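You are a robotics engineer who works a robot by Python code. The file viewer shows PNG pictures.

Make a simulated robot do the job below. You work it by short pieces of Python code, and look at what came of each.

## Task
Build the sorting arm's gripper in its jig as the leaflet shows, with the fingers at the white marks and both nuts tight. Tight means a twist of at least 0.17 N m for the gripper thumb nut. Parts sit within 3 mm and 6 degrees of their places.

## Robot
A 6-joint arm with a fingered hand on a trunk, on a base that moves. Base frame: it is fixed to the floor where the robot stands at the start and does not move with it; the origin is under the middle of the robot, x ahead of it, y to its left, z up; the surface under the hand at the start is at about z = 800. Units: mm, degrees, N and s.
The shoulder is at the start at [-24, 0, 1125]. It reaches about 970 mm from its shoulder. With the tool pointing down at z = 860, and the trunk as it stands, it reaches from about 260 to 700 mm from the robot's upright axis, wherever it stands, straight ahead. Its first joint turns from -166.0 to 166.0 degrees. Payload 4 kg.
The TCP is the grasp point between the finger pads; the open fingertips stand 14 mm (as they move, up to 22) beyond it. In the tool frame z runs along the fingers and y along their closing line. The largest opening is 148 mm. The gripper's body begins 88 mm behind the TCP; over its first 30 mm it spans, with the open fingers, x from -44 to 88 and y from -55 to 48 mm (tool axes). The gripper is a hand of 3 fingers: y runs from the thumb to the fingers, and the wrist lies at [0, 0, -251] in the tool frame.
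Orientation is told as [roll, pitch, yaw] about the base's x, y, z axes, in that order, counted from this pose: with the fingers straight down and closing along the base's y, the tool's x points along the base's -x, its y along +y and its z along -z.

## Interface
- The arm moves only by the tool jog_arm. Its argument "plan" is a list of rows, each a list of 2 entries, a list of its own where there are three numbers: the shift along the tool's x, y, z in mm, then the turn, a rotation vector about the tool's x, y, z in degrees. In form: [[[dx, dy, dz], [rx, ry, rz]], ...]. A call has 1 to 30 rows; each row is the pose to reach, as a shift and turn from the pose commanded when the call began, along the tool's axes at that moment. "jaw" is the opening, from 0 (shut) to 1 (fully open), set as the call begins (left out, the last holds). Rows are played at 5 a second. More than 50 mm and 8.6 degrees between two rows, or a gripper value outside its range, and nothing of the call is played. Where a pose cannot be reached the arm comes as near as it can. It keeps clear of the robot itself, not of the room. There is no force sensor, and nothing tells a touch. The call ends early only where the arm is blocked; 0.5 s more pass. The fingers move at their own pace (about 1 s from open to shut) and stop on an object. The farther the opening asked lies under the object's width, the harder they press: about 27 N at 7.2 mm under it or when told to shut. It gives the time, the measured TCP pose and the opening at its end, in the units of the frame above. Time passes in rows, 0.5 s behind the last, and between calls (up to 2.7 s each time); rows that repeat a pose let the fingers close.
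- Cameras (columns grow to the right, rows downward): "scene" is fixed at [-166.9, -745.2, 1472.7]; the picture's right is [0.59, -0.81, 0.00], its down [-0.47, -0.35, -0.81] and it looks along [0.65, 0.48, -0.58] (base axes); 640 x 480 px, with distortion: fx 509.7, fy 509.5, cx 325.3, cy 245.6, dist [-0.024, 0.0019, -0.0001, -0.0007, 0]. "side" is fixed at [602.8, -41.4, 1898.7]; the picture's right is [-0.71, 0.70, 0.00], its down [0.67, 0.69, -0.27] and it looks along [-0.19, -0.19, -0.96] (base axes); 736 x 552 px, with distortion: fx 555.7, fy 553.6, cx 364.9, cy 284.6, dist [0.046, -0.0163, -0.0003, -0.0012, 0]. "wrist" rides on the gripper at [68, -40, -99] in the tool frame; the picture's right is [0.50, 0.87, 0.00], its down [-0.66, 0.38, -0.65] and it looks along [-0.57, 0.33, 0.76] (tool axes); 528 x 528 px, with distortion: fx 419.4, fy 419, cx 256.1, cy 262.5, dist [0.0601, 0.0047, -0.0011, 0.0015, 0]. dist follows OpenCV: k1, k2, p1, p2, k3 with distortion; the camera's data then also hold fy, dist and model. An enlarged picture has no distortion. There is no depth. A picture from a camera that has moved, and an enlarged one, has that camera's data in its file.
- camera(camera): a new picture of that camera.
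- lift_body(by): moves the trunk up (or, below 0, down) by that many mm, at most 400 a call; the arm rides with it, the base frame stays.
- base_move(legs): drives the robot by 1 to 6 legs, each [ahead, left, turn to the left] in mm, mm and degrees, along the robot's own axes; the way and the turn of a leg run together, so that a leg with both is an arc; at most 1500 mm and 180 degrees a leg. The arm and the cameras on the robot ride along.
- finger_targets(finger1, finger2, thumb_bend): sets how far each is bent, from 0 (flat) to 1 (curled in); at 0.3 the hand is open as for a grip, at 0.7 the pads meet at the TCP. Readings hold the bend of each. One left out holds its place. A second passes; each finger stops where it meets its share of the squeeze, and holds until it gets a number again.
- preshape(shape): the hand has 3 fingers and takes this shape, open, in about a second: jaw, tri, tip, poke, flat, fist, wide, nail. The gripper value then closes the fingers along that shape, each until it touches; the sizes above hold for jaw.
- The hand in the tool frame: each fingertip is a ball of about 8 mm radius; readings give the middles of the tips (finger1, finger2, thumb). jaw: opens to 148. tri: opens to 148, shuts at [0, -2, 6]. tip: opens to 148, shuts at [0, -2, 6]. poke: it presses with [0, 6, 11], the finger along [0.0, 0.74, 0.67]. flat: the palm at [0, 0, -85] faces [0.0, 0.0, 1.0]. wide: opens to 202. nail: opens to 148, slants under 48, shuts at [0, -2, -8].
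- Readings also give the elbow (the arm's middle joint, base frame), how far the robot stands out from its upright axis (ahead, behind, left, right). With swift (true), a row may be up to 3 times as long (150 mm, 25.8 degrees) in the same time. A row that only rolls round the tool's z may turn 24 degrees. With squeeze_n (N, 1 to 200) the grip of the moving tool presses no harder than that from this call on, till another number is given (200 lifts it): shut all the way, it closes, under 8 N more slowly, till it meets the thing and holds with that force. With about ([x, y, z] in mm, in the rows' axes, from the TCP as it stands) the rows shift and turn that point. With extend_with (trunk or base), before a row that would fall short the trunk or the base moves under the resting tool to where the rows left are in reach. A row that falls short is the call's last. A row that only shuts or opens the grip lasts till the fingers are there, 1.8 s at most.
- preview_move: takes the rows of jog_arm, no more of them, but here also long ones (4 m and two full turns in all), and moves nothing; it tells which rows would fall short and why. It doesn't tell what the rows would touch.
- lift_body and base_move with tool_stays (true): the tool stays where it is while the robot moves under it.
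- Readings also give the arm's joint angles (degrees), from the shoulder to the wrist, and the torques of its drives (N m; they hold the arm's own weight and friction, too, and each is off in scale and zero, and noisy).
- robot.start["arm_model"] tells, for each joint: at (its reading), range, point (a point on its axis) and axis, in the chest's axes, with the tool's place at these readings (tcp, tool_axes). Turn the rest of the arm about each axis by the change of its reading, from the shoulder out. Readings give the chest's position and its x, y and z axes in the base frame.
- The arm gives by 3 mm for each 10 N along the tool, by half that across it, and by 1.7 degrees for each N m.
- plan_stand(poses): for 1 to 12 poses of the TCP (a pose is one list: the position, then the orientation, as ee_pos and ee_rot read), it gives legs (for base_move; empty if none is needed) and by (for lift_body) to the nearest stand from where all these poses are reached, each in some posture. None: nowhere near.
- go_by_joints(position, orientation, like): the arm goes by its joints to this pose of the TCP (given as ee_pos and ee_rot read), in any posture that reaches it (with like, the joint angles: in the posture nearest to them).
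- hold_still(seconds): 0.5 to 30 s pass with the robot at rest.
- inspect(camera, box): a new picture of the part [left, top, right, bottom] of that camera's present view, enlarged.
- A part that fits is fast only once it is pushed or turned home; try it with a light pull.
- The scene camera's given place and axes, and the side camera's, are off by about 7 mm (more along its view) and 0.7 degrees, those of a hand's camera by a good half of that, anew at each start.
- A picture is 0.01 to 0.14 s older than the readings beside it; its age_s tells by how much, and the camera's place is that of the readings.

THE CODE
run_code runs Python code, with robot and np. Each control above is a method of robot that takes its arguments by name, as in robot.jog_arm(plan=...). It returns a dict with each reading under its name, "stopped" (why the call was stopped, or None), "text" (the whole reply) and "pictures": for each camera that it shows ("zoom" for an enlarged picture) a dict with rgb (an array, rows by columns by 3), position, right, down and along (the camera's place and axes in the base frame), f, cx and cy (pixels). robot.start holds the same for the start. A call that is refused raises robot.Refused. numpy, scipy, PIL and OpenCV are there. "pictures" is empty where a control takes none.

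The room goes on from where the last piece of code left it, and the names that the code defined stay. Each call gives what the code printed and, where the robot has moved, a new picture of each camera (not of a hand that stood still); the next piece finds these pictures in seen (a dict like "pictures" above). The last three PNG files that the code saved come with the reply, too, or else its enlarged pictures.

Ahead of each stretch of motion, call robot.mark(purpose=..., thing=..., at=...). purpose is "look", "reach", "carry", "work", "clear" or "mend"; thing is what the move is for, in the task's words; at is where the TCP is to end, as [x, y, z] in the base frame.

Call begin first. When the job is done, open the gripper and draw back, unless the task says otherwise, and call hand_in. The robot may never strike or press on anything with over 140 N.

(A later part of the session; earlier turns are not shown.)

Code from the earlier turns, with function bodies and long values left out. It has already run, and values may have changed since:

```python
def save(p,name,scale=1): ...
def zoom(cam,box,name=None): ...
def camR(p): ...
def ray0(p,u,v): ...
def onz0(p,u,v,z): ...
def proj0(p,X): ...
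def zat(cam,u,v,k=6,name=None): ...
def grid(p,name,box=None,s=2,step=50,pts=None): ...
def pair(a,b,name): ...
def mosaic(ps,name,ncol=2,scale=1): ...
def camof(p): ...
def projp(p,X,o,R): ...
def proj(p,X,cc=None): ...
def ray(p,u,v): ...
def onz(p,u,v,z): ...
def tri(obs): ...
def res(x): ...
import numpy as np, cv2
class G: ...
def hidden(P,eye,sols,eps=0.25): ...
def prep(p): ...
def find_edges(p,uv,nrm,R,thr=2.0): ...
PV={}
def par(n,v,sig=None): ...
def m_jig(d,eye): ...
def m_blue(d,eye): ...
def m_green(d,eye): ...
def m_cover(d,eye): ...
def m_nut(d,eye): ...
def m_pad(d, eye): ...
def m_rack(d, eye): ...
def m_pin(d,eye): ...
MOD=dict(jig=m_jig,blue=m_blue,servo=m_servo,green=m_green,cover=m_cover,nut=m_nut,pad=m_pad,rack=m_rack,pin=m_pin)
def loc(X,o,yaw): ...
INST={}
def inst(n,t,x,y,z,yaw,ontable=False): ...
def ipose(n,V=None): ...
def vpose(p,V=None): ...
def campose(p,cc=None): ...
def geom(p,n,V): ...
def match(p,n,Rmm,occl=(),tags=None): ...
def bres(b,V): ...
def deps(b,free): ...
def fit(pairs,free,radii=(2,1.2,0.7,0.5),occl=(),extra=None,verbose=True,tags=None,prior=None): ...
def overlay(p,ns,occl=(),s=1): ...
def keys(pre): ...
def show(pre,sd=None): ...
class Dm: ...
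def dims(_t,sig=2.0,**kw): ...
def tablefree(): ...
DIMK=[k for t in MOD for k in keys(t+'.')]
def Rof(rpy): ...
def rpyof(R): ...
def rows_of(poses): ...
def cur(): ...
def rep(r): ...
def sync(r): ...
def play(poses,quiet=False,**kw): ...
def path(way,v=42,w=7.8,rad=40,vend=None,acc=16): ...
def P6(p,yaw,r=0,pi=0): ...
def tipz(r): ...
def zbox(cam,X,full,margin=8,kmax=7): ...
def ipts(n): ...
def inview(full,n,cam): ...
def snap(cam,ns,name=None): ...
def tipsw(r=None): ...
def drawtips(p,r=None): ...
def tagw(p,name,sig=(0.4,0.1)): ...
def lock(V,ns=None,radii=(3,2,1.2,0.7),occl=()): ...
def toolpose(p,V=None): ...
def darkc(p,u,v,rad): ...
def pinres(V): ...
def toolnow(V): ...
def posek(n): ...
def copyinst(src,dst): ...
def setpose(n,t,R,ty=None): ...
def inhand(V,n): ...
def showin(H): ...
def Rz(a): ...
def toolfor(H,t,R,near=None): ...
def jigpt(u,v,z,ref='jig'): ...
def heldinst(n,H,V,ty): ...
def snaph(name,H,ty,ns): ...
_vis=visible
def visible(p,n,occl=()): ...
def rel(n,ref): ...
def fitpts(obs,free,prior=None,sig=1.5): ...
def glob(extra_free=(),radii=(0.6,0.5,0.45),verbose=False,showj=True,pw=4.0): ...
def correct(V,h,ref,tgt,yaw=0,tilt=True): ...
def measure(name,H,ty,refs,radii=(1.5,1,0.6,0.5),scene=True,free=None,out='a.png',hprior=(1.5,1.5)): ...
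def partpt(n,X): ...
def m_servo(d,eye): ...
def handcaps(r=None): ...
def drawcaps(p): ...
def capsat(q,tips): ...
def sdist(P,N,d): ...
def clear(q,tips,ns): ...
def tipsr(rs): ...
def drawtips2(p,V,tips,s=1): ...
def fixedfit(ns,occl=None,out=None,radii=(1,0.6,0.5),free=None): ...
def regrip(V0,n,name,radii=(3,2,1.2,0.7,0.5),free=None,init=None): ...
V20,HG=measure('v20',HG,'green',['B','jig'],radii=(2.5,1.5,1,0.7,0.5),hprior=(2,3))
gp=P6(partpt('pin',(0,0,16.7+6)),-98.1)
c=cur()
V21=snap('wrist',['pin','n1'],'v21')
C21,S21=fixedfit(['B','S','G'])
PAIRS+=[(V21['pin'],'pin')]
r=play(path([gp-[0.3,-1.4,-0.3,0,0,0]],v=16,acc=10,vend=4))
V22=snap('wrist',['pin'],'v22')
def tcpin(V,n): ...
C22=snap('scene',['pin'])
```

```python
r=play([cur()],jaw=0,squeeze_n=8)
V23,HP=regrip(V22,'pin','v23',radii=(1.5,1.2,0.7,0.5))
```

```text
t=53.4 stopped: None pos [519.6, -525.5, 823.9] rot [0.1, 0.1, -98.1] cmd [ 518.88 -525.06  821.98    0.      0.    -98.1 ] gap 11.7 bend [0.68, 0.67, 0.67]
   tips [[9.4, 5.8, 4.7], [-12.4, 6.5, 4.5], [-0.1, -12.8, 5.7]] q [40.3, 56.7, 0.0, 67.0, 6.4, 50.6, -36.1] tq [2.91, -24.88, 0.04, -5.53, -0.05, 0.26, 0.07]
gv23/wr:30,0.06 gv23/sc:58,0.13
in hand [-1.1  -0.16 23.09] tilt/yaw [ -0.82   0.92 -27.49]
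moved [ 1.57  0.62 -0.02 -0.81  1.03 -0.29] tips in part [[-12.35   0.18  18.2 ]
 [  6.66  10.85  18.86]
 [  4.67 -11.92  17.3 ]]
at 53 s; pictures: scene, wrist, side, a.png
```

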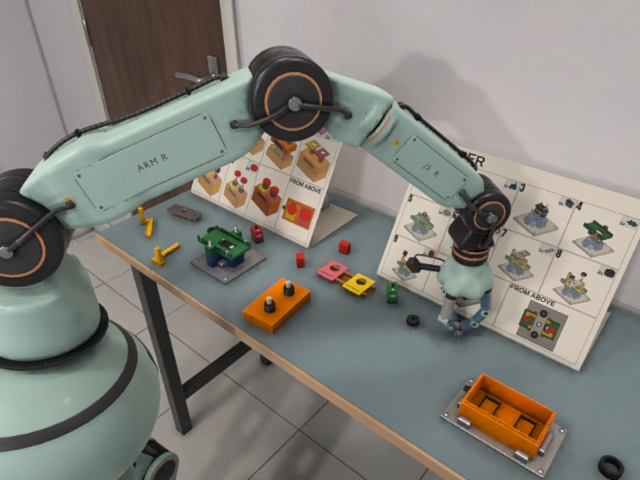

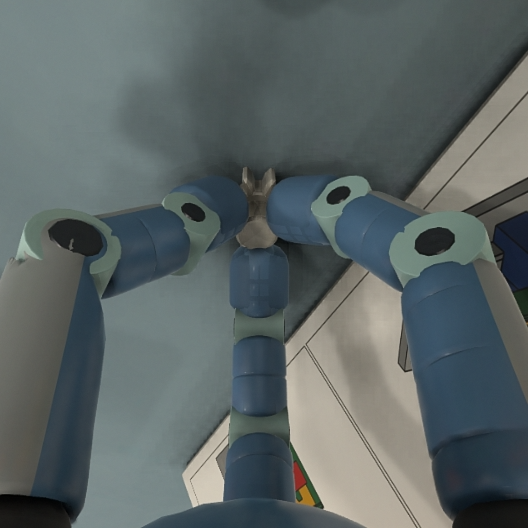

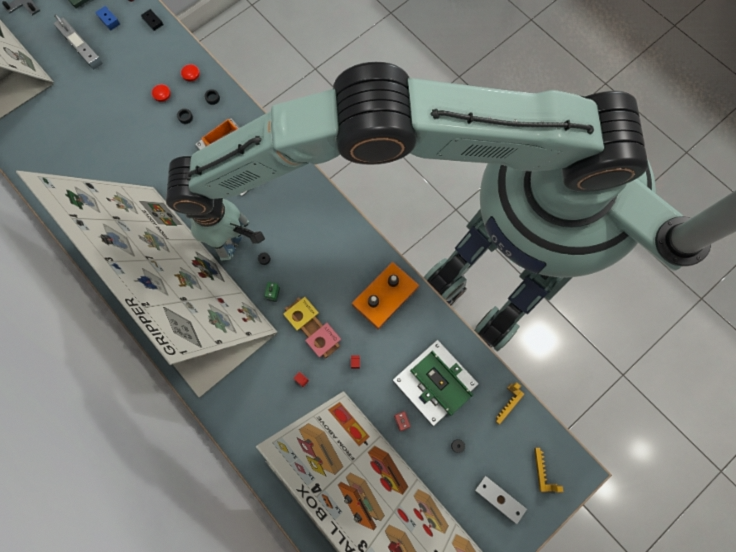

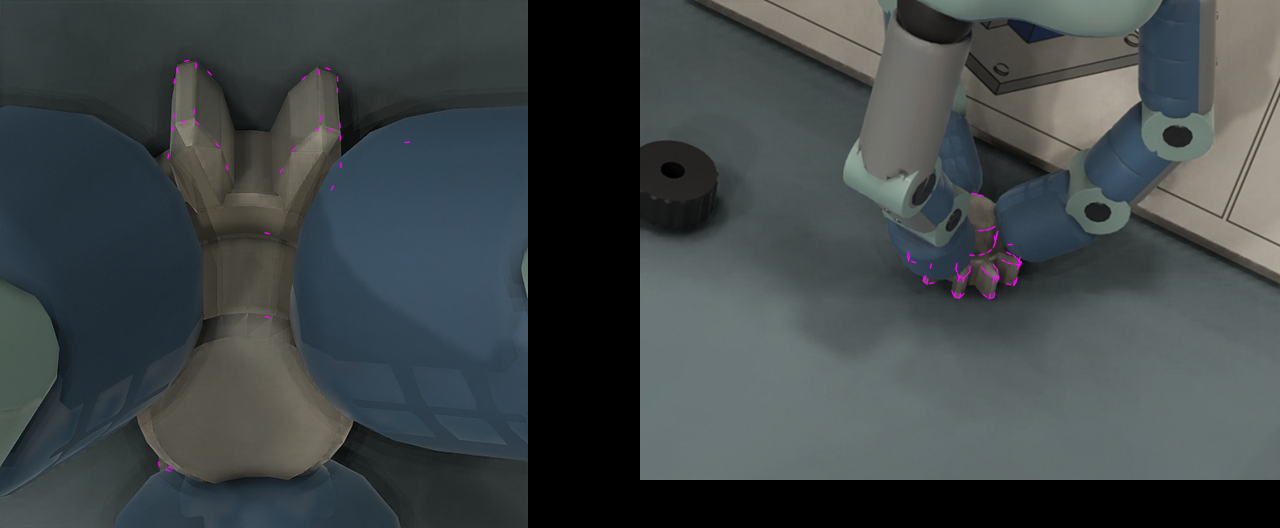

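```python
def fmask(p):
    if '_fm' not in p:
        im=cv2.GaussianBlur(p['rgb'].astype(np.float32),(0,0),1.2); r_,g_,b_=im[...,0],im[...,1],im[...,2]
        m=((b_>1.32*r_+2)&(b_>1.10*g_)).astype(np.uint8); m=cv2.morphologyEx(m,cv2.MORPH_OPEN,np.ones((5,5),np.uint8))
        p['_fm']=cv2.dilate(m,np.ones((9,9),np.uint8))>0
    return p['_fm']
def visible(p,n,occl=()):
    ty=INST[n]['t']; caps=p.get('caps')
    if caps and ty in('pin','rack','pad','nut','cover'):
        p['caps']=[(a,b,(7 if i%3==0 else rad)) for i,(a,b,rad) in enumerate(caps)]
        g,uv,nr,ok,ppm=_vis(p,n,tuple(occl)+tuple(p.get('occl',()))); p['caps']=caps
        m=fmask(p); ii=np.where(ok)[0]; ok[ii]&=~m[uv[ii,1].round().astype(int),uv[ii,0].round().astype(int)]
        return g,uv,nr,ok,ppm
    return _vis(p,n,tuple(occl)+tuple(p.get('occl',())))
def m_pin(d,eye):
    g=G_(); g.cur='hub'; g.cylsil(0,0,d.hr,d.h,d.H-1,eye,6); g.circ(0,0,d.H-1,d.hr,48); g.circ(0,0,d.h,d.hr,32); g.circ(0,0,d.H,d.hr-1,48); g.cylsol(0,0,d.hr-1,0,d.H); g.cylsol(0,0,d.rr,0,d.h); g.cur='tooth'
    for i in range(10):
        a=i*np.pi/5; M=np.array([[np.cos(a),-np.sin(a)],[np.sin(a),np.cos(a)]])
        pts=[M@q for q in [(d.rr,-d.w0),(d.rm,-d.w1),(d.R,-d.w2),(d.R,d.w2),(d.rm,d.w1),(d.rr,d.w0)]]
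        g.loop(pts,d.h-1,[2,3,1,3,2],False); g.loop(pts,d.zb,[0,2,1,2,0],False); g.verts([pts[2],pts[3]],0,d.h-1,4); g.verts([pts[1],pts[4]],0,d.h-1,2); g.prism(pts,0,d.h-1)
    return g
G_=type(MOD['nut'](Dm('nut',PV),np.array([1,1,100.]))); par('pin.zb',0,1); DIMK.append('pin.zb'); MOD['pin']=m_pin
fit([(p,n) for p,n in PAIRS if n=='pin']+[(V22['pin'],'pin')],keys('pin.'),radii=(0.6,0.4,0.3)); show('pin.')
robot.mark(purpose='carry',thing='pinion',at=list(partpt('S',(0,0,35.6+23)).round(1)))
c=cur()
r=play([c+[0,0,d,0,0,0] for d in (5,13,23,35)])
V24,HP=measure('v24',HP,'pin',['n1'],radii=(1.5,1,0.6,0.4),hprior=(2,3))
print('tips in part',(np.array(r['fingertips'])-HP[0])@HP[1])
```

```text
pin/si:300,0.05 pin/sc:273,0.05 pin/wr:264,0.09 pin/wr:330,0.03 pin/wr:304,0.04
pin. hr=6.96 h=8.58 H=18.84 rr=9.50 rm=12.40 R=14.83 w0=1.75 w1=1.74 w2=0.66 zb=0.11
t=54.7 stopped: None pos [518.9, -525.1, 857.4] rot [0.1, 0.1, -98.1] cmd [ 518.88 -525.06  856.98    0.      0.    -98.1 ] gap 11.8 bend [0.68, 0.67, 0.67]
   tips [[9.4, 5.8, 4.7], [-11.9, 7.3, 5.4], [0.2, -11.8, 6.4]] q [40.5, 53.3, 0.0, 67.9, 6.2, 53.1, -36.0] tq [3.45, -23.79, 0.28, -6.06, 0.04, 0.3, -0.03]
hv24/wr:94,0.04 hv24/sc:73,0.13
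jv24. x=-0.15 y=0.07 z=-0.10 a=-0.00 b=-0.00 c=-0.02
in hand [-1.26  0.37 23.28] tilt/yaw [ -0.26  -0.14 -27.55]
tool-cmd [-0.55 -1.1   0.27  0.05 -0.1   0.06] rel to n1 [  28.21  -73.25   34.99   -0.17   -0.2  -125.59]
tips in part [[-11.92  -0.2   18.6 ]
 [  6.27  10.98  17.91]
 [  4.37 -11.54  16.81]]
at 55 s; pictures: scene, wrist, side, a.png
```

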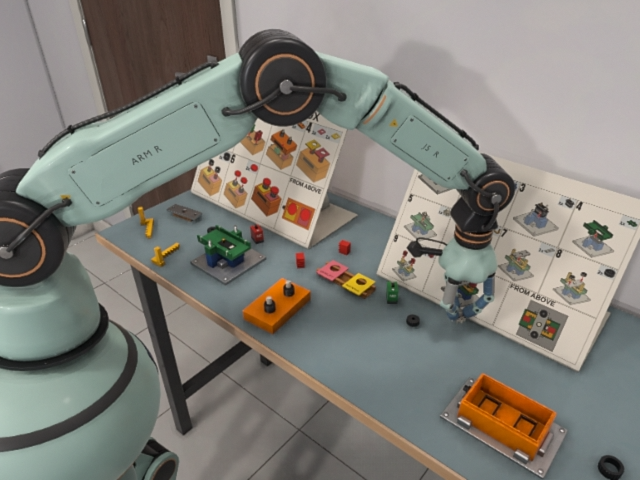

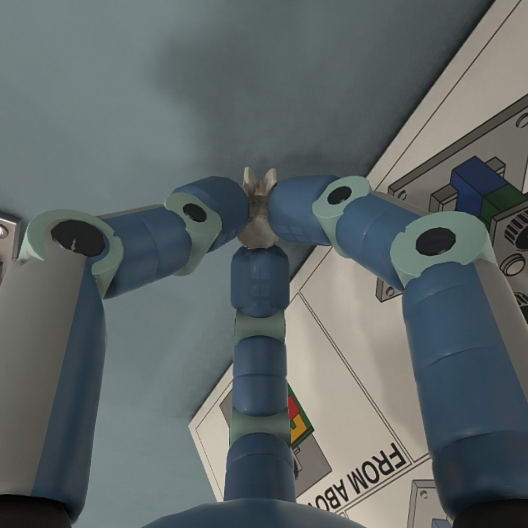

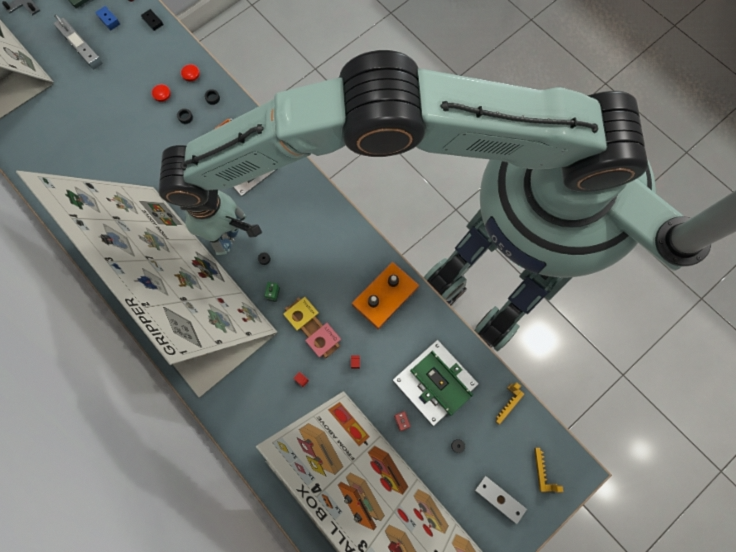

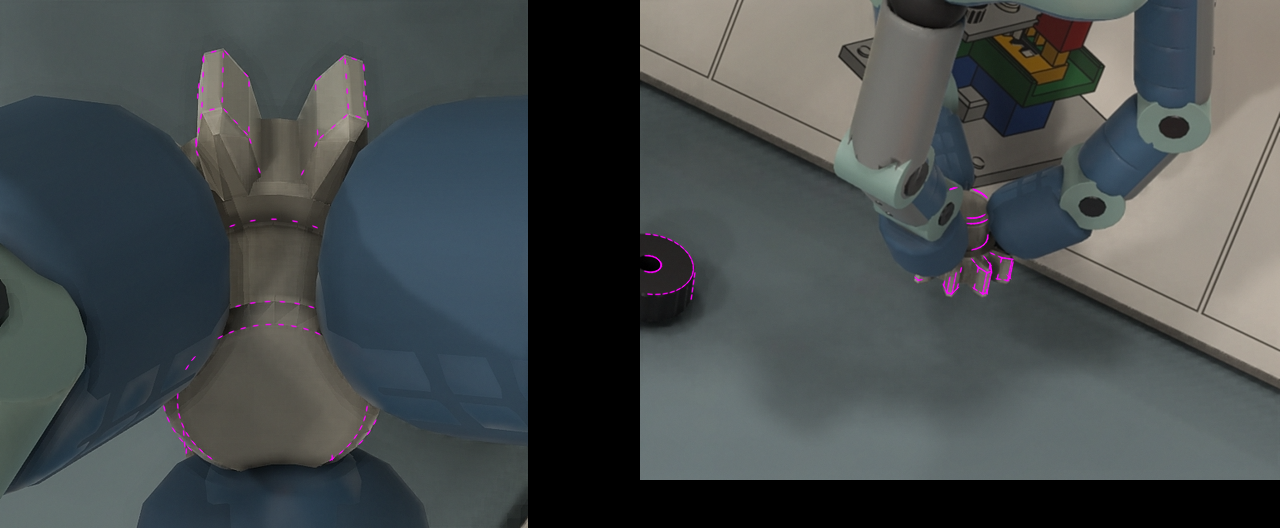

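```python
for n in ('B','S','G'): PV[n+':rx']=0; PV[n+':ry']=0
C24,S24=fixedfit(['B','S','G'],free=[n+':'+k for n in 'BSG' for k in ('x','y','z','yaw')],radii=(0.6,0.5,0.4))
pyaw=PV['G:yaw']+15-72; print(pyaw)
q=toolfor(HP,partpt('S',(0,0,51)),Rz(pyaw),near=-120); print(q)
c=cur()
r=play(path([P6((c[0]-30,c[1]+30,915),c[5]-2),P6((440,-200,920),-115),np.r_[q[0],q[1]-8,918,q[3:]],q],rad=45,vend=6))
V25,HP=measure('v25',HP,'pin',['S','G','B'],radii=(2,1.5,1,0.6,0.4),hprior=(1,1.5))
```

```text
B/sc:65,0.07 S/sc:58,0.11 G/sc:196,0.11 B/si:40,0.06 S/si:56,0.06 G/si:195,0.13
B in jig [-0.63  0.56  0.16  0.    0.   -0.09]
S in jig [-0.24  0.46  4.32  0.    0.   -0.17]
G in jig [-0.27 -0.05 33.25  0.    0.   -0.09]
-150.33371605725608
[ 423.43  -23.8   885.48    0.3    -0.   -122.79]
t=58.2 stopped: None pos [424.9, -25.4, 887.0] rot [0.4, -0.1, -122.7] cmd [ 423.43  -23.8   885.48    0.3    -0.   -122.79] gap 12.9 bend [0.68, 0.68, 0.67]
   tips [[11.2, 6.1, 4.8], [-12.1, 7.9, 5.3], [0.2, -12.3, 5.0]] q [-12.5, 22.1, 0.0, 125.0, -4.5, 25.3, 49.1] tq [0.97, -16.41, 0.17, -3.62, 0.05, 0.11, -0.05]
S/wr:9,0.04 G/wr:109,0.12 B/wr:21,0.10 hv25/wr:96,0.04 hv25/sc:96,0.17
jv25. x=0.66 y=-0.07 z=0.25 a=0.03 b=-0.05 c=0.05
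in hand [-1.35  0.18 23.67] tilt/yaw [ -0.67  -1.54 -26.68]
tool-cmd [ 0.72 -1.77  0.24  0.13  0.06  0.11] rel to S [  1.71   0.68  50.85  -0.32  -1.3  -55.95]
at 58 s; pictures: scene, wrist, side, a.png
```

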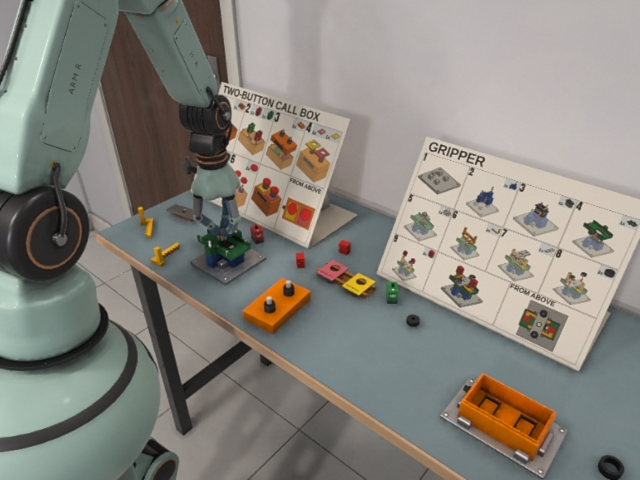

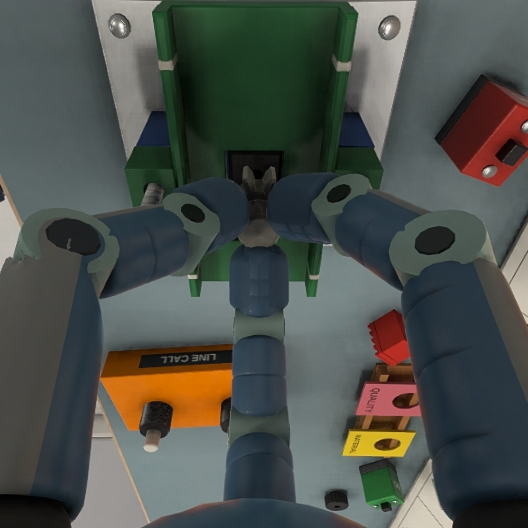

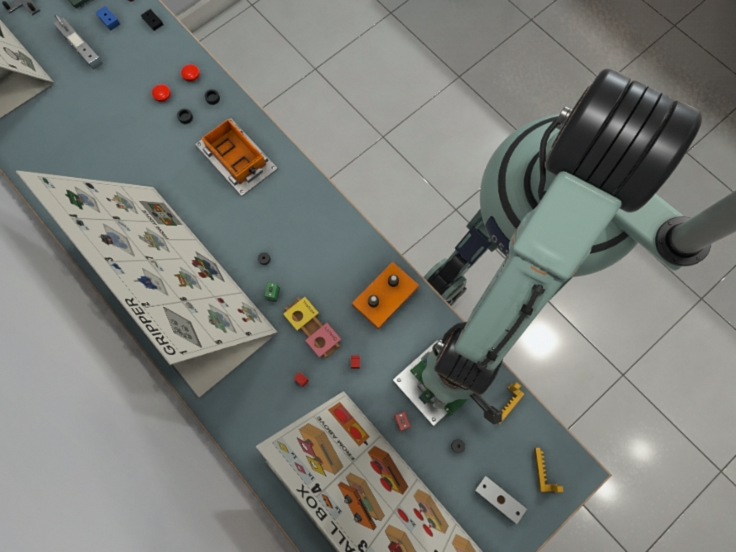

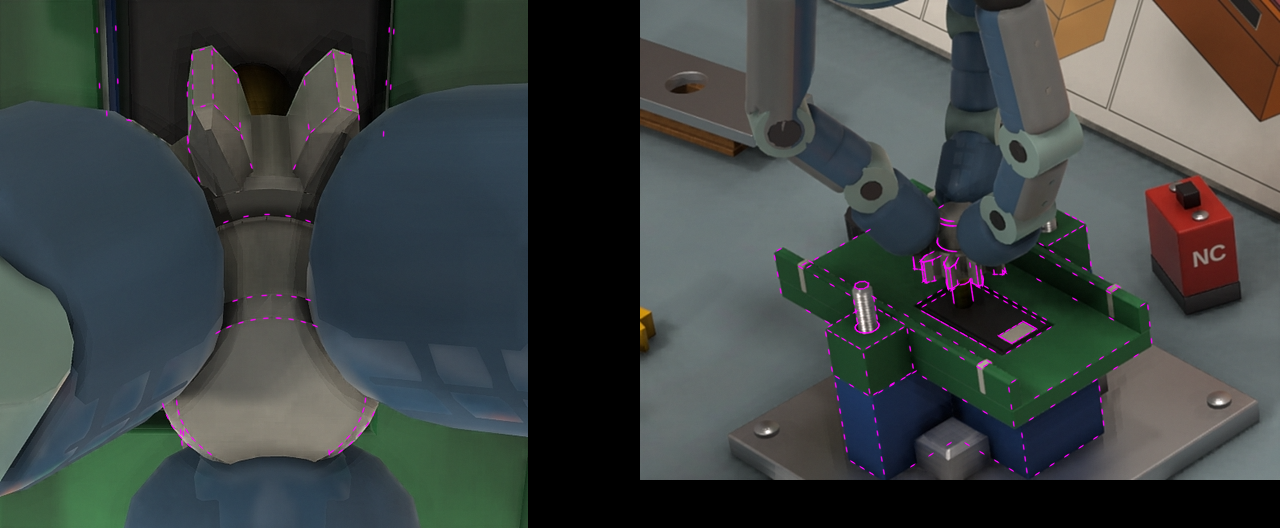

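```python
q=correct(V25,'hv25','S',(0.1,0,46.8),yaw=pyaw-PV['S:yaw']); print(q-cur())
r=play([cur()+(q-cur())*[.8,.8,.5,.8,.8,.8],q])
V26,HP=measure('v26',HP,'pin',['S','G','B'],radii=(1.5,1,0.6,0.4),hprior=(1,1.5))
```

```text
[-1.09  1.49 -4.04  0.87  1.02 -0.96]
t=59.0 stopped: None pos [423.5, -23.3, 882.6] rot [1.4, 0.8, -123.6] cmd [ 422.34  -22.31  881.44    1.16    1.02 -123.75] gap 12.7 bend [0.68, 0.67, 0.67]
   tips [[11.2, 6.1, 4.8], [-12.1, 7.9, 5.3], [0.2, -12.3, 5.0]] q [-12.9, 22.2, 0.0, 126.1, -5.2, 22.9, 51.1] tq [0.28, -15.45, -0.07, -2.98, -0.01, 0.14, 0.01]
S/wr:7,0.03 G/wr:95,0.08 B/wr:21,0.06 hv26/wr:99,0.05 hv26/sc:96,0.12
jv26. x=-0.39 y=1.35 z=0.08 a=0.08 b=-0.03 c=0.00
in hand [-1.04 -0.   23.73] tilt/yaw [ -1.6   -0.96 -26.59]
tool-cmd [ 1.   -1.24  0.35  0.17 -0.12  0.24] rel to S [ -0.73   0.22  46.84  -0.8    0.43 -56.69]
at 59 s; pictures: scene, wrist, side, a.png
```

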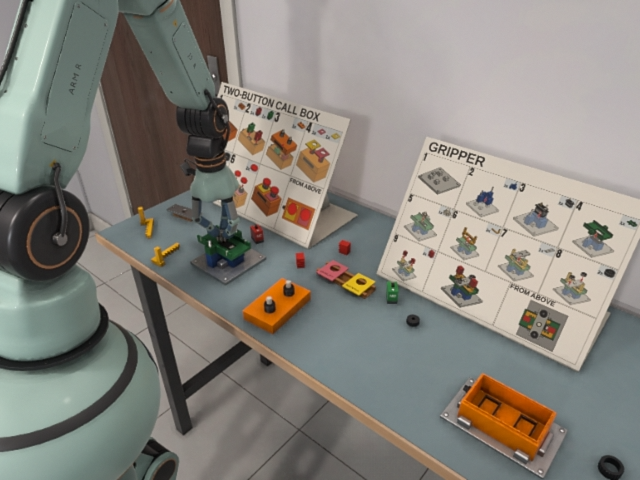

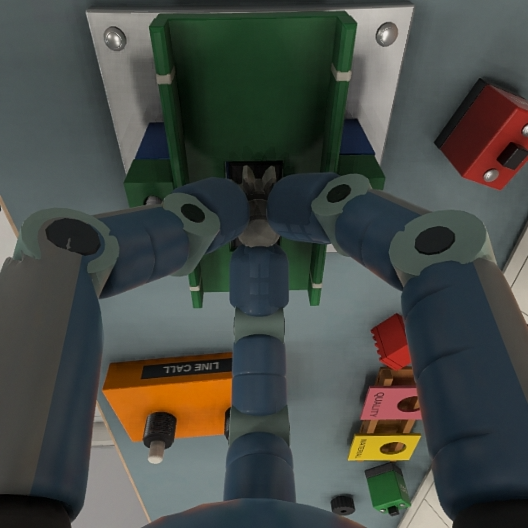

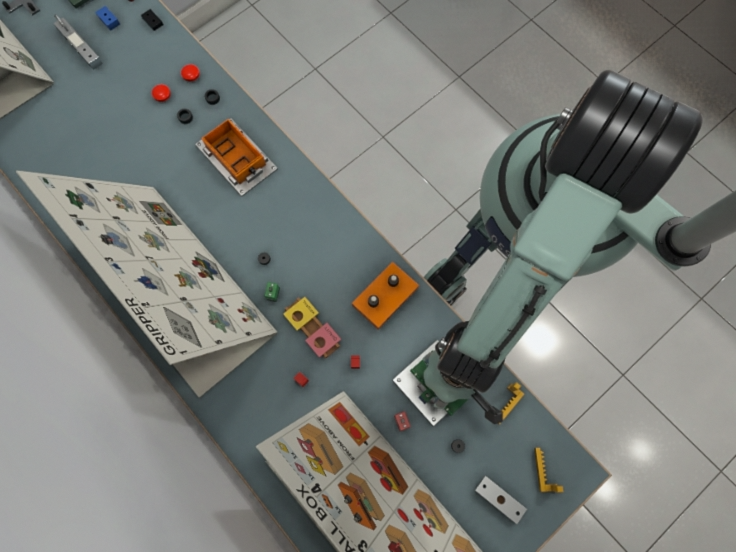

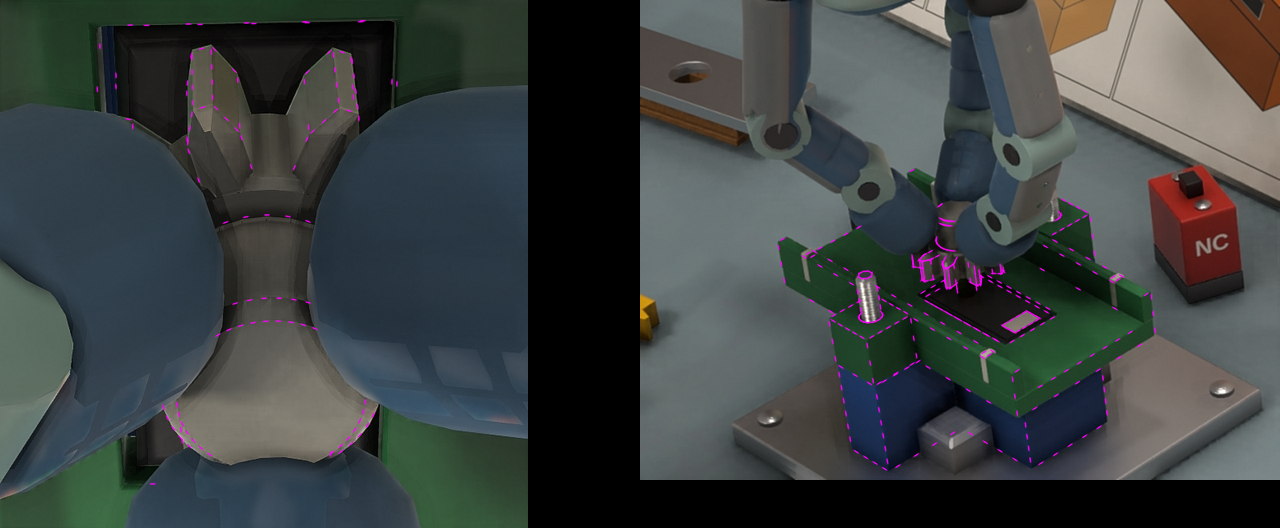

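```python
c=cur()+[-0.3,-0.35,0,0,0,0]
r=play([c+[0,0,-d,0,0,0] for d in (1,2.5,4.5,7)])
V27,HP=measure('v27',HP,'pin',['S','G','B'],radii=(1.5,1,0.6,0.4),hprior=(1.5,1.5))
```

```text
t=60.3 stopped: None pos [423.0, -24.4, 875.3] rot [1.4, 0.8, -123.6] cmd [ 422.04  -22.66  874.44    1.16    1.02 -123.75] gap 12.7 bend [0.68, 0.67, 0.67]
   tips [[11.2, 6.1, 4.8], [-12.1, 7.9, 5.3], [0.2, -12.3, 5.0]] q [-12.8, 23.1, 0.0, 126.3, -5.4, 21.8, 51.3] tq [0.61, -15.31, 0.09, -2.89, -0.04, 0.19, 0.04]
S/wr:5,0.04 G/wr:88,0.09 B/wr:21,0.03 hv27/wr:99,0.06 hv27/sc:91,0.15
jv27. x=0.39 y=1.03 z=-0.67 a=0.03 b=-0.12 c=0.03
in hand [-0.96 -0.01 23.79] tilt/yaw [ -1.87  -0.76 -26.6 ]
tool-cmd [ 0.37 -1.57  0.6   0.1  -0.14  0.17] rel to S [ -0.07  -0.65  40.04  -1.14   0.59 -56.77]
at 60 s; pictures: scene, wrist, side, a.png
```

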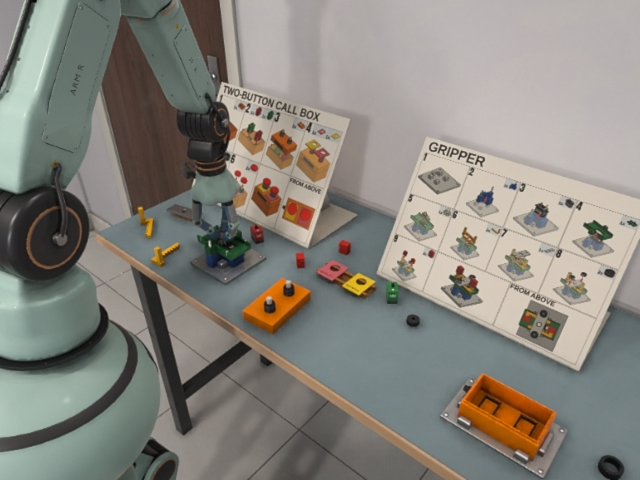

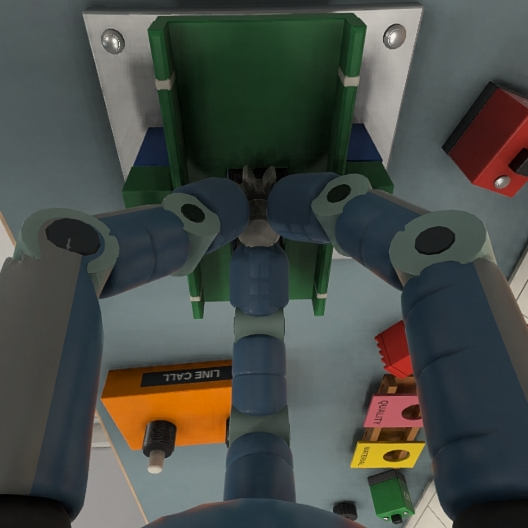

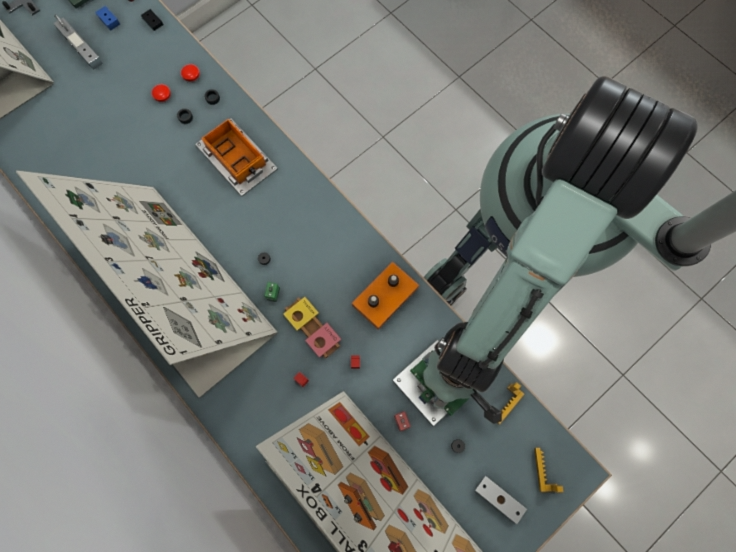

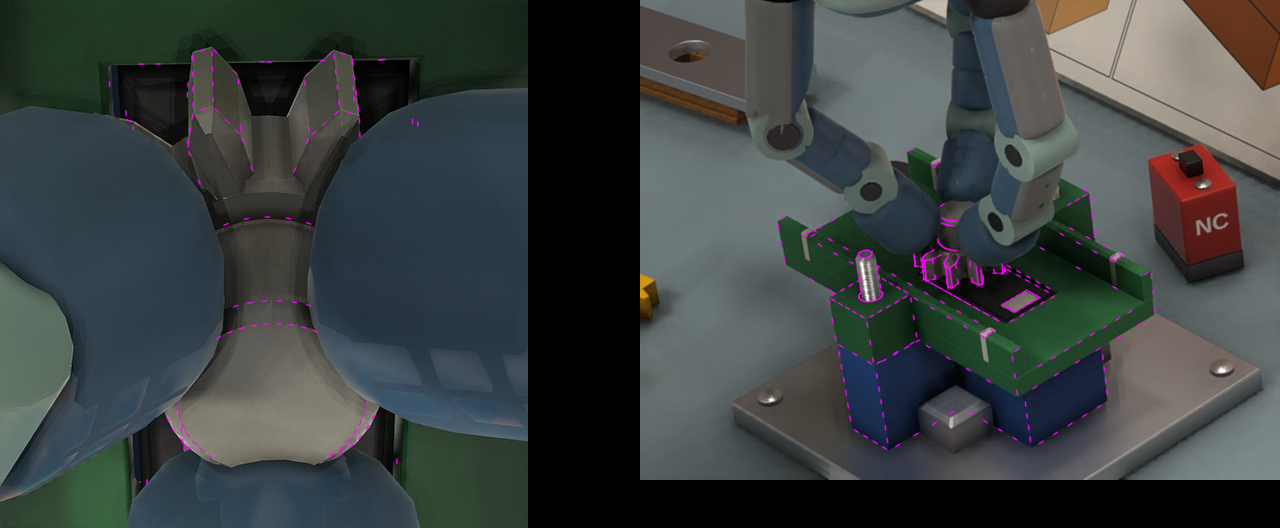

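```python
robot.mark(purpose='work',thing='pinion',at=list((cur()[:3]-[0,0,5]).round(1)))
c=cur()+[0.3,0,0,0,0,0]
r=play([c+[0,0,-d,0,0,0] for d in (2,4,6,8)])
V28,HP2=measure('v28',HP,'pin',['S','G','B'],radii=(2,1.5,1,0.6,0.4),hprior=(1.5,1.5))
```

```text
t=61.5 stopped: None pos [423.2, -23.7, 871.6] rot [1.3, 1.0, -123.5] cmd [ 422.34  -22.66  866.44    1.16    1.02 -123.75] gap 12.5 bend [0.68, 0.67, 0.67]
   tips [[11.2, 6.1, 4.8], [-12.1, 7.9, 5.3], [0.2, -12.3, 5.0]] q [-12.8, 23.8, 0.0, 126.2, -5.3, 21.1, 51.2] tq [1.1, -12.02, 0.07, -1.93, 0.05, 0.09, -0.05]
S/wr:4,0.03 G/wr:81,0.11 B/wr:20,0.04 hv28/wr:101,0.05 hv28/sc:93,0.14
jv28. x=-0.75 y=1.11 z=-0.32 a=0.08 b=-0.05 c=-0.00
in hand [-1.34  0.89 23.36] tilt/yaw [ -0.65  -1.23 -26.65]
tool-cmd [-0.11 -0.78  4.32  0.16 -0.1   0.21] rel to S [ -0.07  -0.27  36.2    0.12   0.18 -56.79]
at 62 s; pictures: scene, wrist, side, a.png
```

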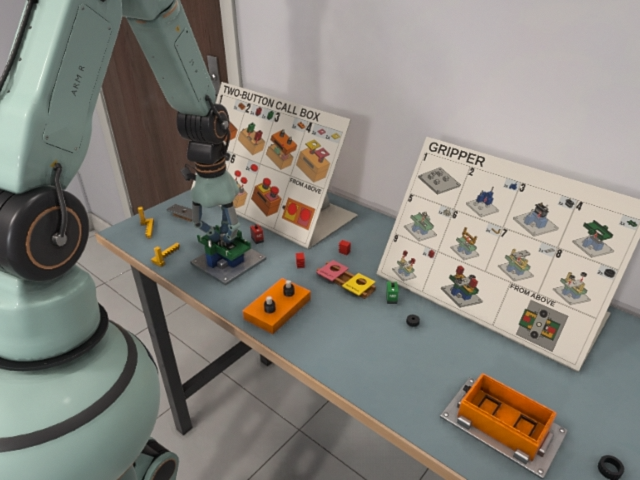

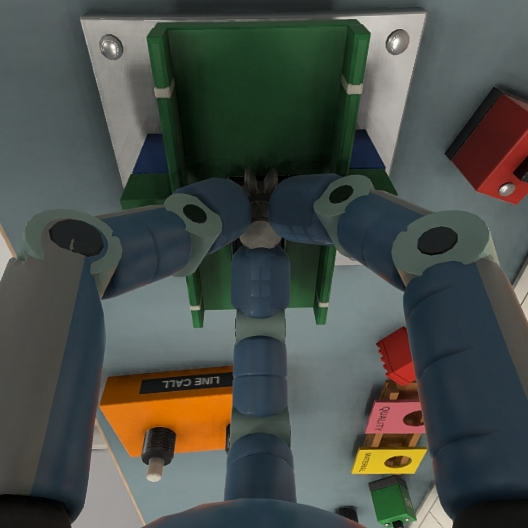

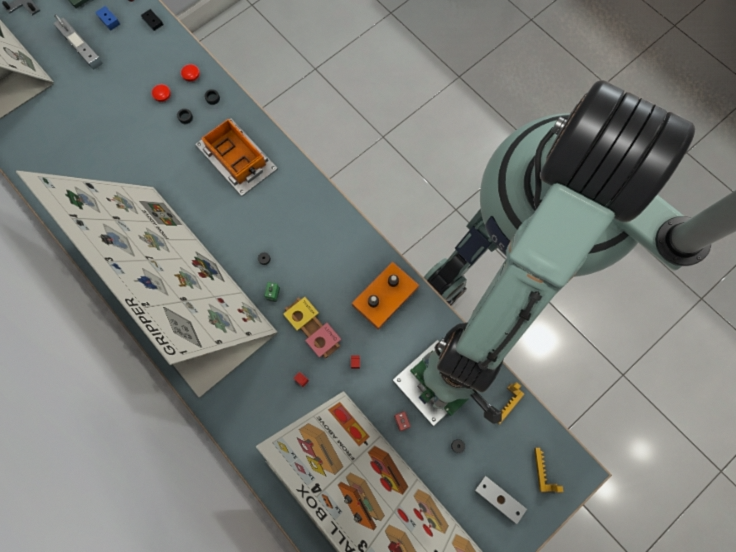

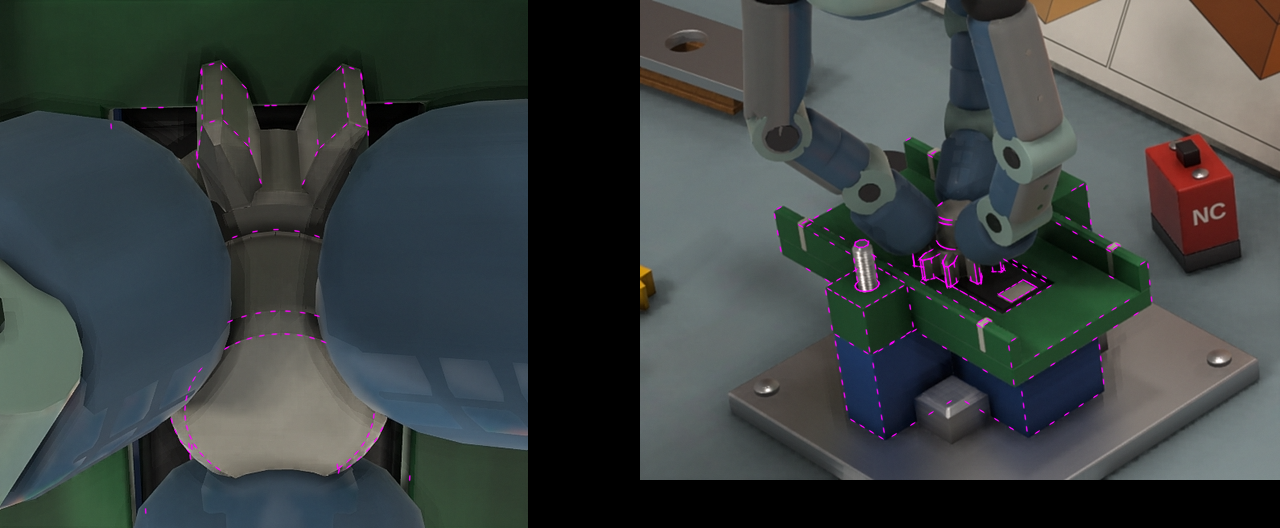

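```python
c=cur()
r=play([c+[0,0,-d,0,0,0] for d in (2,4)])
V29,HP2=measure('v29',HP2,'pin',['S','G','B'],radii=(2,1.5,1,0.6,0.4),hprior=(1.5,1.5))
```

```text
t=62.2 stopped: None pos [423.2, -23.5, 871.3] rot [1.3, 1.1, -123.6] cmd [ 422.34  -22.66  862.44    1.16    1.02 -123.75] gap 13.1 bend [0.68, 0.68, 0.67]
   tips [[11.2, 6.1, 4.8], [-11.4, 7.0, 4.1], [0.2, -12.3, 5.0]] q [-12.8, 23.9, 0.0, 126.2, -5.3, 20.9, 51.2] tq [0.7, -7.45, 0.1, -0.22, 0.07, 0.08, 0.01]
S/wr:5,0.02 G/wr:80,0.11 B/wr:20,0.09 hv29/wr:99,0.06 hv29/sc:86,0.11
jv29. x=-0.79 y=1.14 z=-0.24 a=0.09 b=-0.06 c=-0.01
in hand [-1.35  0.97 23.15] tilt/yaw [ -0.65  -1.3  -26.61]
tool-cmd [-0.15 -0.63  8.09  0.22  0.04  0.22] rel to S [ -0.21  -0.22  36.19   0.11   0.26 -56.74]
at 62 s; pictures: scene, wrist, side, a.png
```

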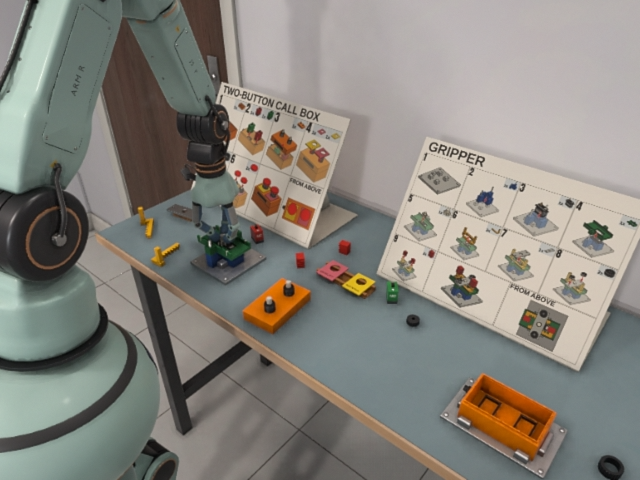

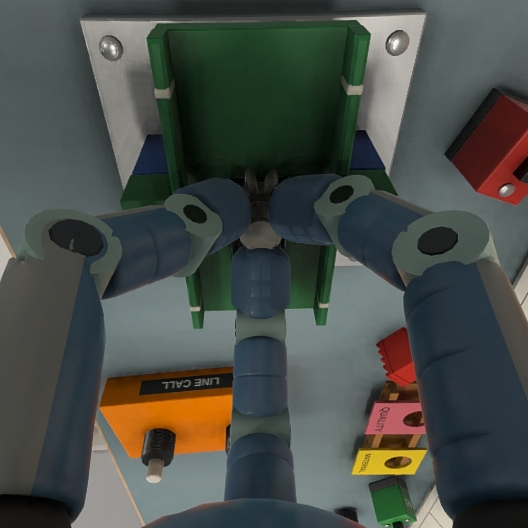

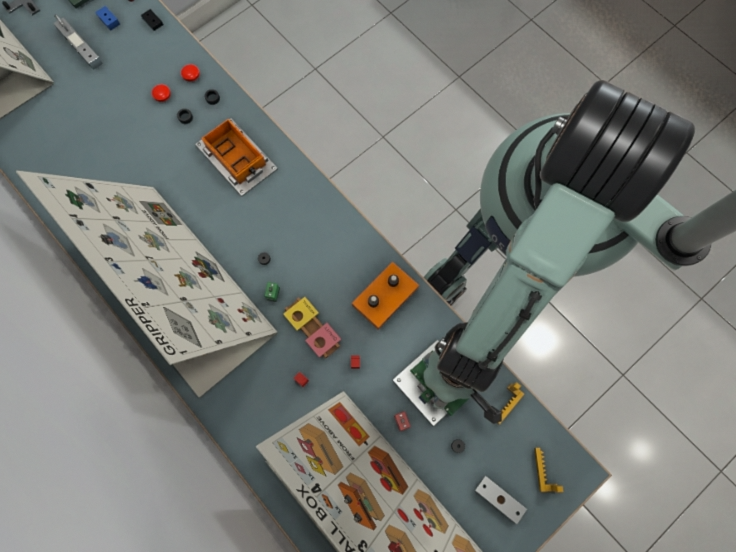

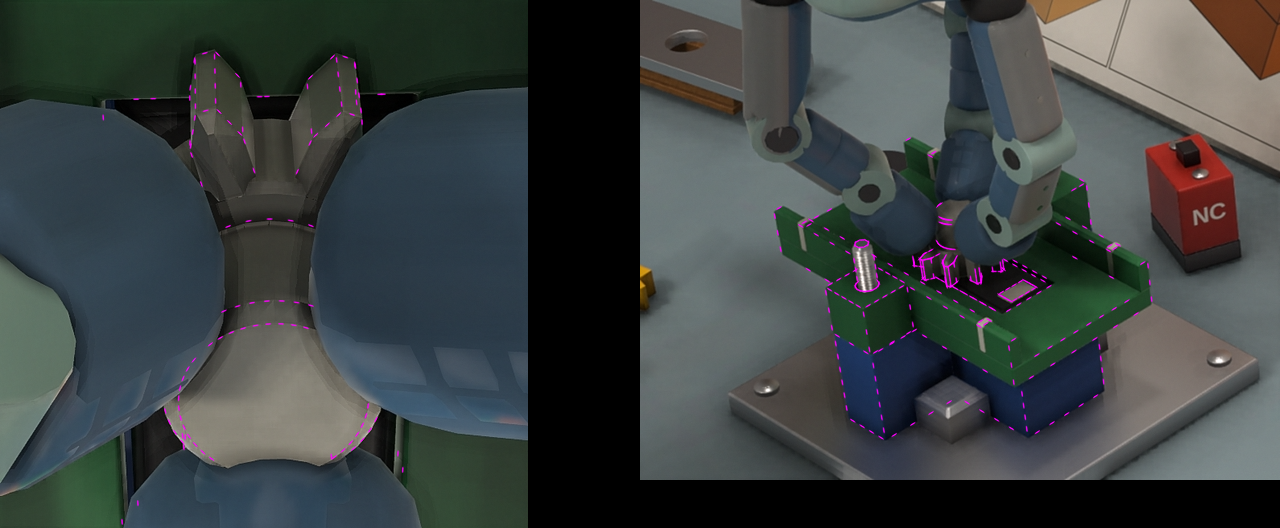

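```python
copyinst('hv29','P')
gr=P6(partpt('r1',(0,0,31+6)),PV['r1:yaw']-195); print(gr)
robot.mark(purpose='clear',thing='pinion',at=[423,-23,905])
c=cur()
play([c+[0,0,4.5,0,0,0],c+[0,0,8.3,0,0,0]],quiet=True); c=cur()
play([c,c+[0,0,2,0,0,0],c+[0,0,14,0,0,0]],jaw=0.18,quiet=True)
robot.mark(purpose='reach',thing='first finger rack',at=list(gr[:3].round(1)))
r=play(path([P6((c[0]-2,c[1]+2,915),c[5]-3),P6((gr[0]+5,gr[1]-5,905),gr[5]+3),gr+[0,0,34,0,0,0]],rad=35,w=8.3,vend=8))
V30=snap('wrist',['r1'],'v30'); prs=lock(V30,radii=(2,1.2,0.7,0.5)); tcpin(V30,'r1')
for k in ('rx','ry'): PV['P:'+k]=0
C30,S30=fixedfit(['B','S','G','P'],free=[n+':'+k for n in 'BSGP' for k in ('x','y','z','yaw')],radii=(0.8,0.6,0.4))
mosaic([overlay(V30['r1'],'r1'),overlay(S30['G'],['B','S','G','P']),overlay(C30['G'],['B','S','G','P'])],'a.png',3,0.85)
```

```text
[ 325.4    78.08  835.98    0.      0.   -191.74]
t=67.4 stopped: None pos [324.9, 76.9, 871.1] rot [0.0, -0.1, 168.3] cmd [ 325.4    78.08  869.98    0.      0.   -191.74] gap 28.0 bend [0.63, 0.63, 0.62]
   tips [[19.2, 10.8, 6.2], [-17.8, 11.0, 5.6], [-0.9, -20.6, 5.3]] q [-32.7, 21.4, 0.0, 134.5, -13.1, 18.3, 146.7] tq [-0.21, -13.83, 0.17, -2.51, 0.11, 0.21, -0.06]
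r1/wr:104,0.05
jv30. x=-0.20 y=0.17 z=0.47 a=-0.06 b=0.00 c=0.00
tcp in r1 [ 0.34 -1.32 71.04] world offset [ 0.41 -1.3  71.04] tool-cmd [ 0.41 -1.3   0.04  0.03 -0.13 -0.09]
B/sc:65,0.08 S/sc:22,0.11 G/sc:184,0.12 P/sc:289,0.11 B/si:40,0.06 S/si:33,0.05 G/si:183,0.15 P/si:251,0.09
B in jig [-0.62  0.58  0.17  0.    0.   -0.07]
S in jig [-0.26  0.52  4.22  0.    0.   -0.92]
G in jig [-0.27 -0.04 33.24  0.    0.   -0.08]
P in jig [ -0.33   0.16  40.8    0.     0.   -57.  ]
at 67 s; pictures: scene, wrist, side, a.png
```

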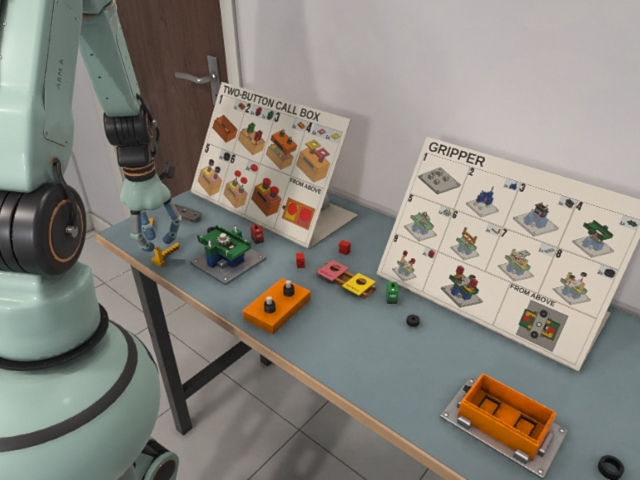

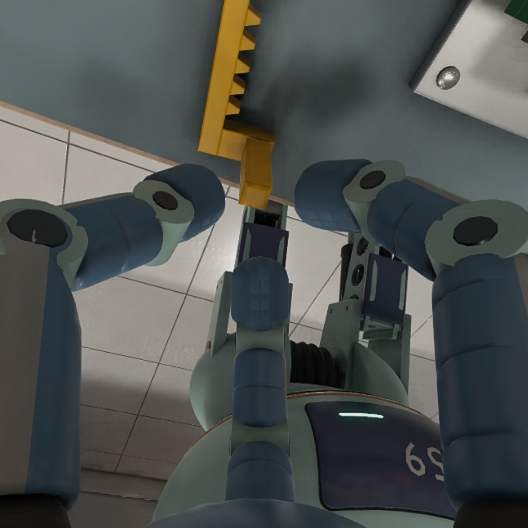

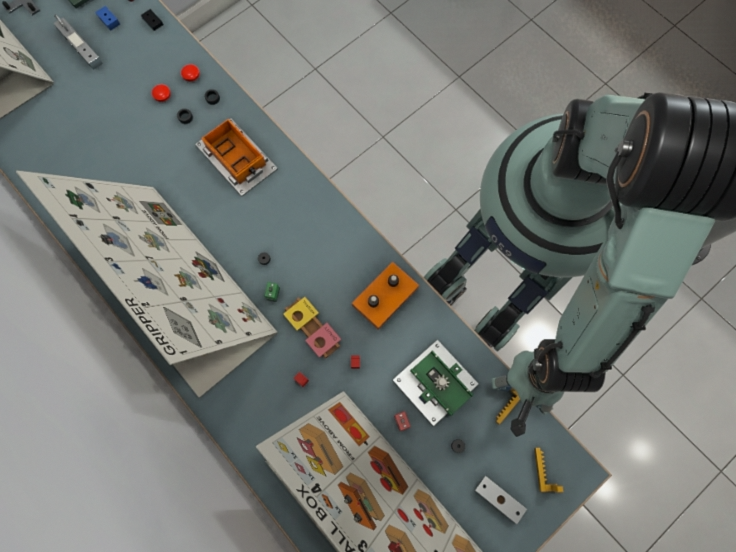

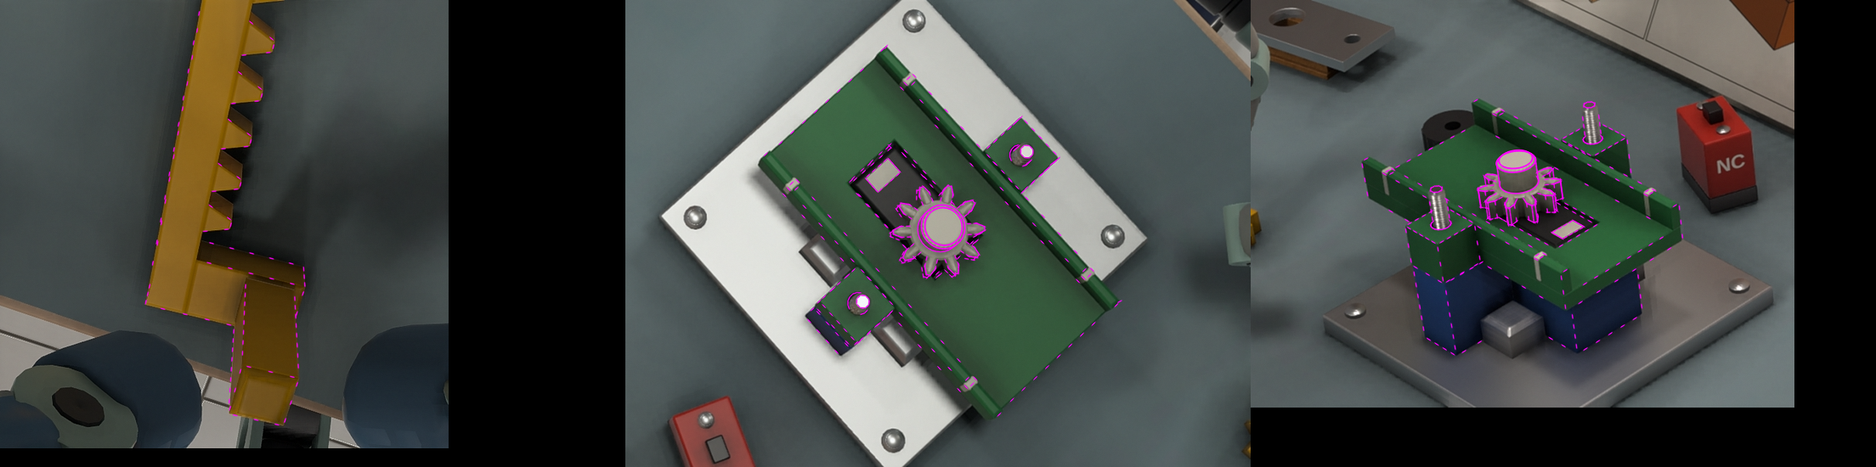

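```python
PAIRS+=[(V30['r1'],'r1')]
r=play(path([gr-[0.6,-0.8,0.2,0,0,0]],v=18,acc=10,vend=5))
V31=snap('wrist',['r1'],'v31'); lock(V31,radii=(1.5,1,0.6)); tcpin(V31,'r1')
r=play([cur()],jaw=0,squeeze_n=10)
V32,HR=regrip(V31,'r1','v32',radii=(3,2,1.2,0.7,0.5))
```

```text
t=68.5 stopped: None pos [326.2, 77.1, 835.6] rot [0.1, -0.1, 168.3] cmd [ 324.8    78.88  835.78    0.      0.   -191.74] gap 28.0 bend [0.63, 0.63, 0.62]
   tips [[19.2, 10.8, 6.2], [-17.8, 11.0, 5.6], [-0.9, -20.6, 5.3]] q [-32.5, 27.2, 0.0, 134.1, -18.2, 13.0, 151.8] tq [0.61, -15.62, 0.38, -1.75, -0.04, 0.04, -0.05]
r1/wr:104,0.06
jv31. x=0.03 y=0.70 z=-0.04 a=-0.04 b=0.03 c=0.00
tcp in r1 [-0.03 -0.16 36.07] world offset [-0.02 -0.16 36.07] tool-cmd [ 0.58 -0.96 -0.73  0.14 -0.14 -0.03]
t=70.0 stopped: None pos [326.1, 77.0, 836.0] rot [0.0, -0.1, 168.3] cmd [ 324.8    78.88  835.78    0.      0.   -191.74] gap 8.1 bend [0.68, 0.68, 0.68]
   tips [[10.2, 5.9, 5.9], [-10.9, 5.8, 5.6], [-0.9, -11.2, 6.3]] q [-32.5, 27.2, 0.0, 134.1, -18.2, 13.0, 151.8] tq [0.08, -15.14, -0.12, -1.68, 0.03, 0.18, -0.02]
gv32/wr:79,0.05 gv32/sc:42,0.10
in hand [-0.89  0.22 35.74] tilt/yaw [  -0.62   -0.   -167.13]
moved [-1.05 -0.2   0.33 -0.73  0.16 -2.17] tips in part [[  9.55  -8.33  29.75]
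 [-11.    -3.54  30.11]
 [  2.53  10.82  29.56]]
at 70 s; pictures: scene, wrist, side, a.png
```

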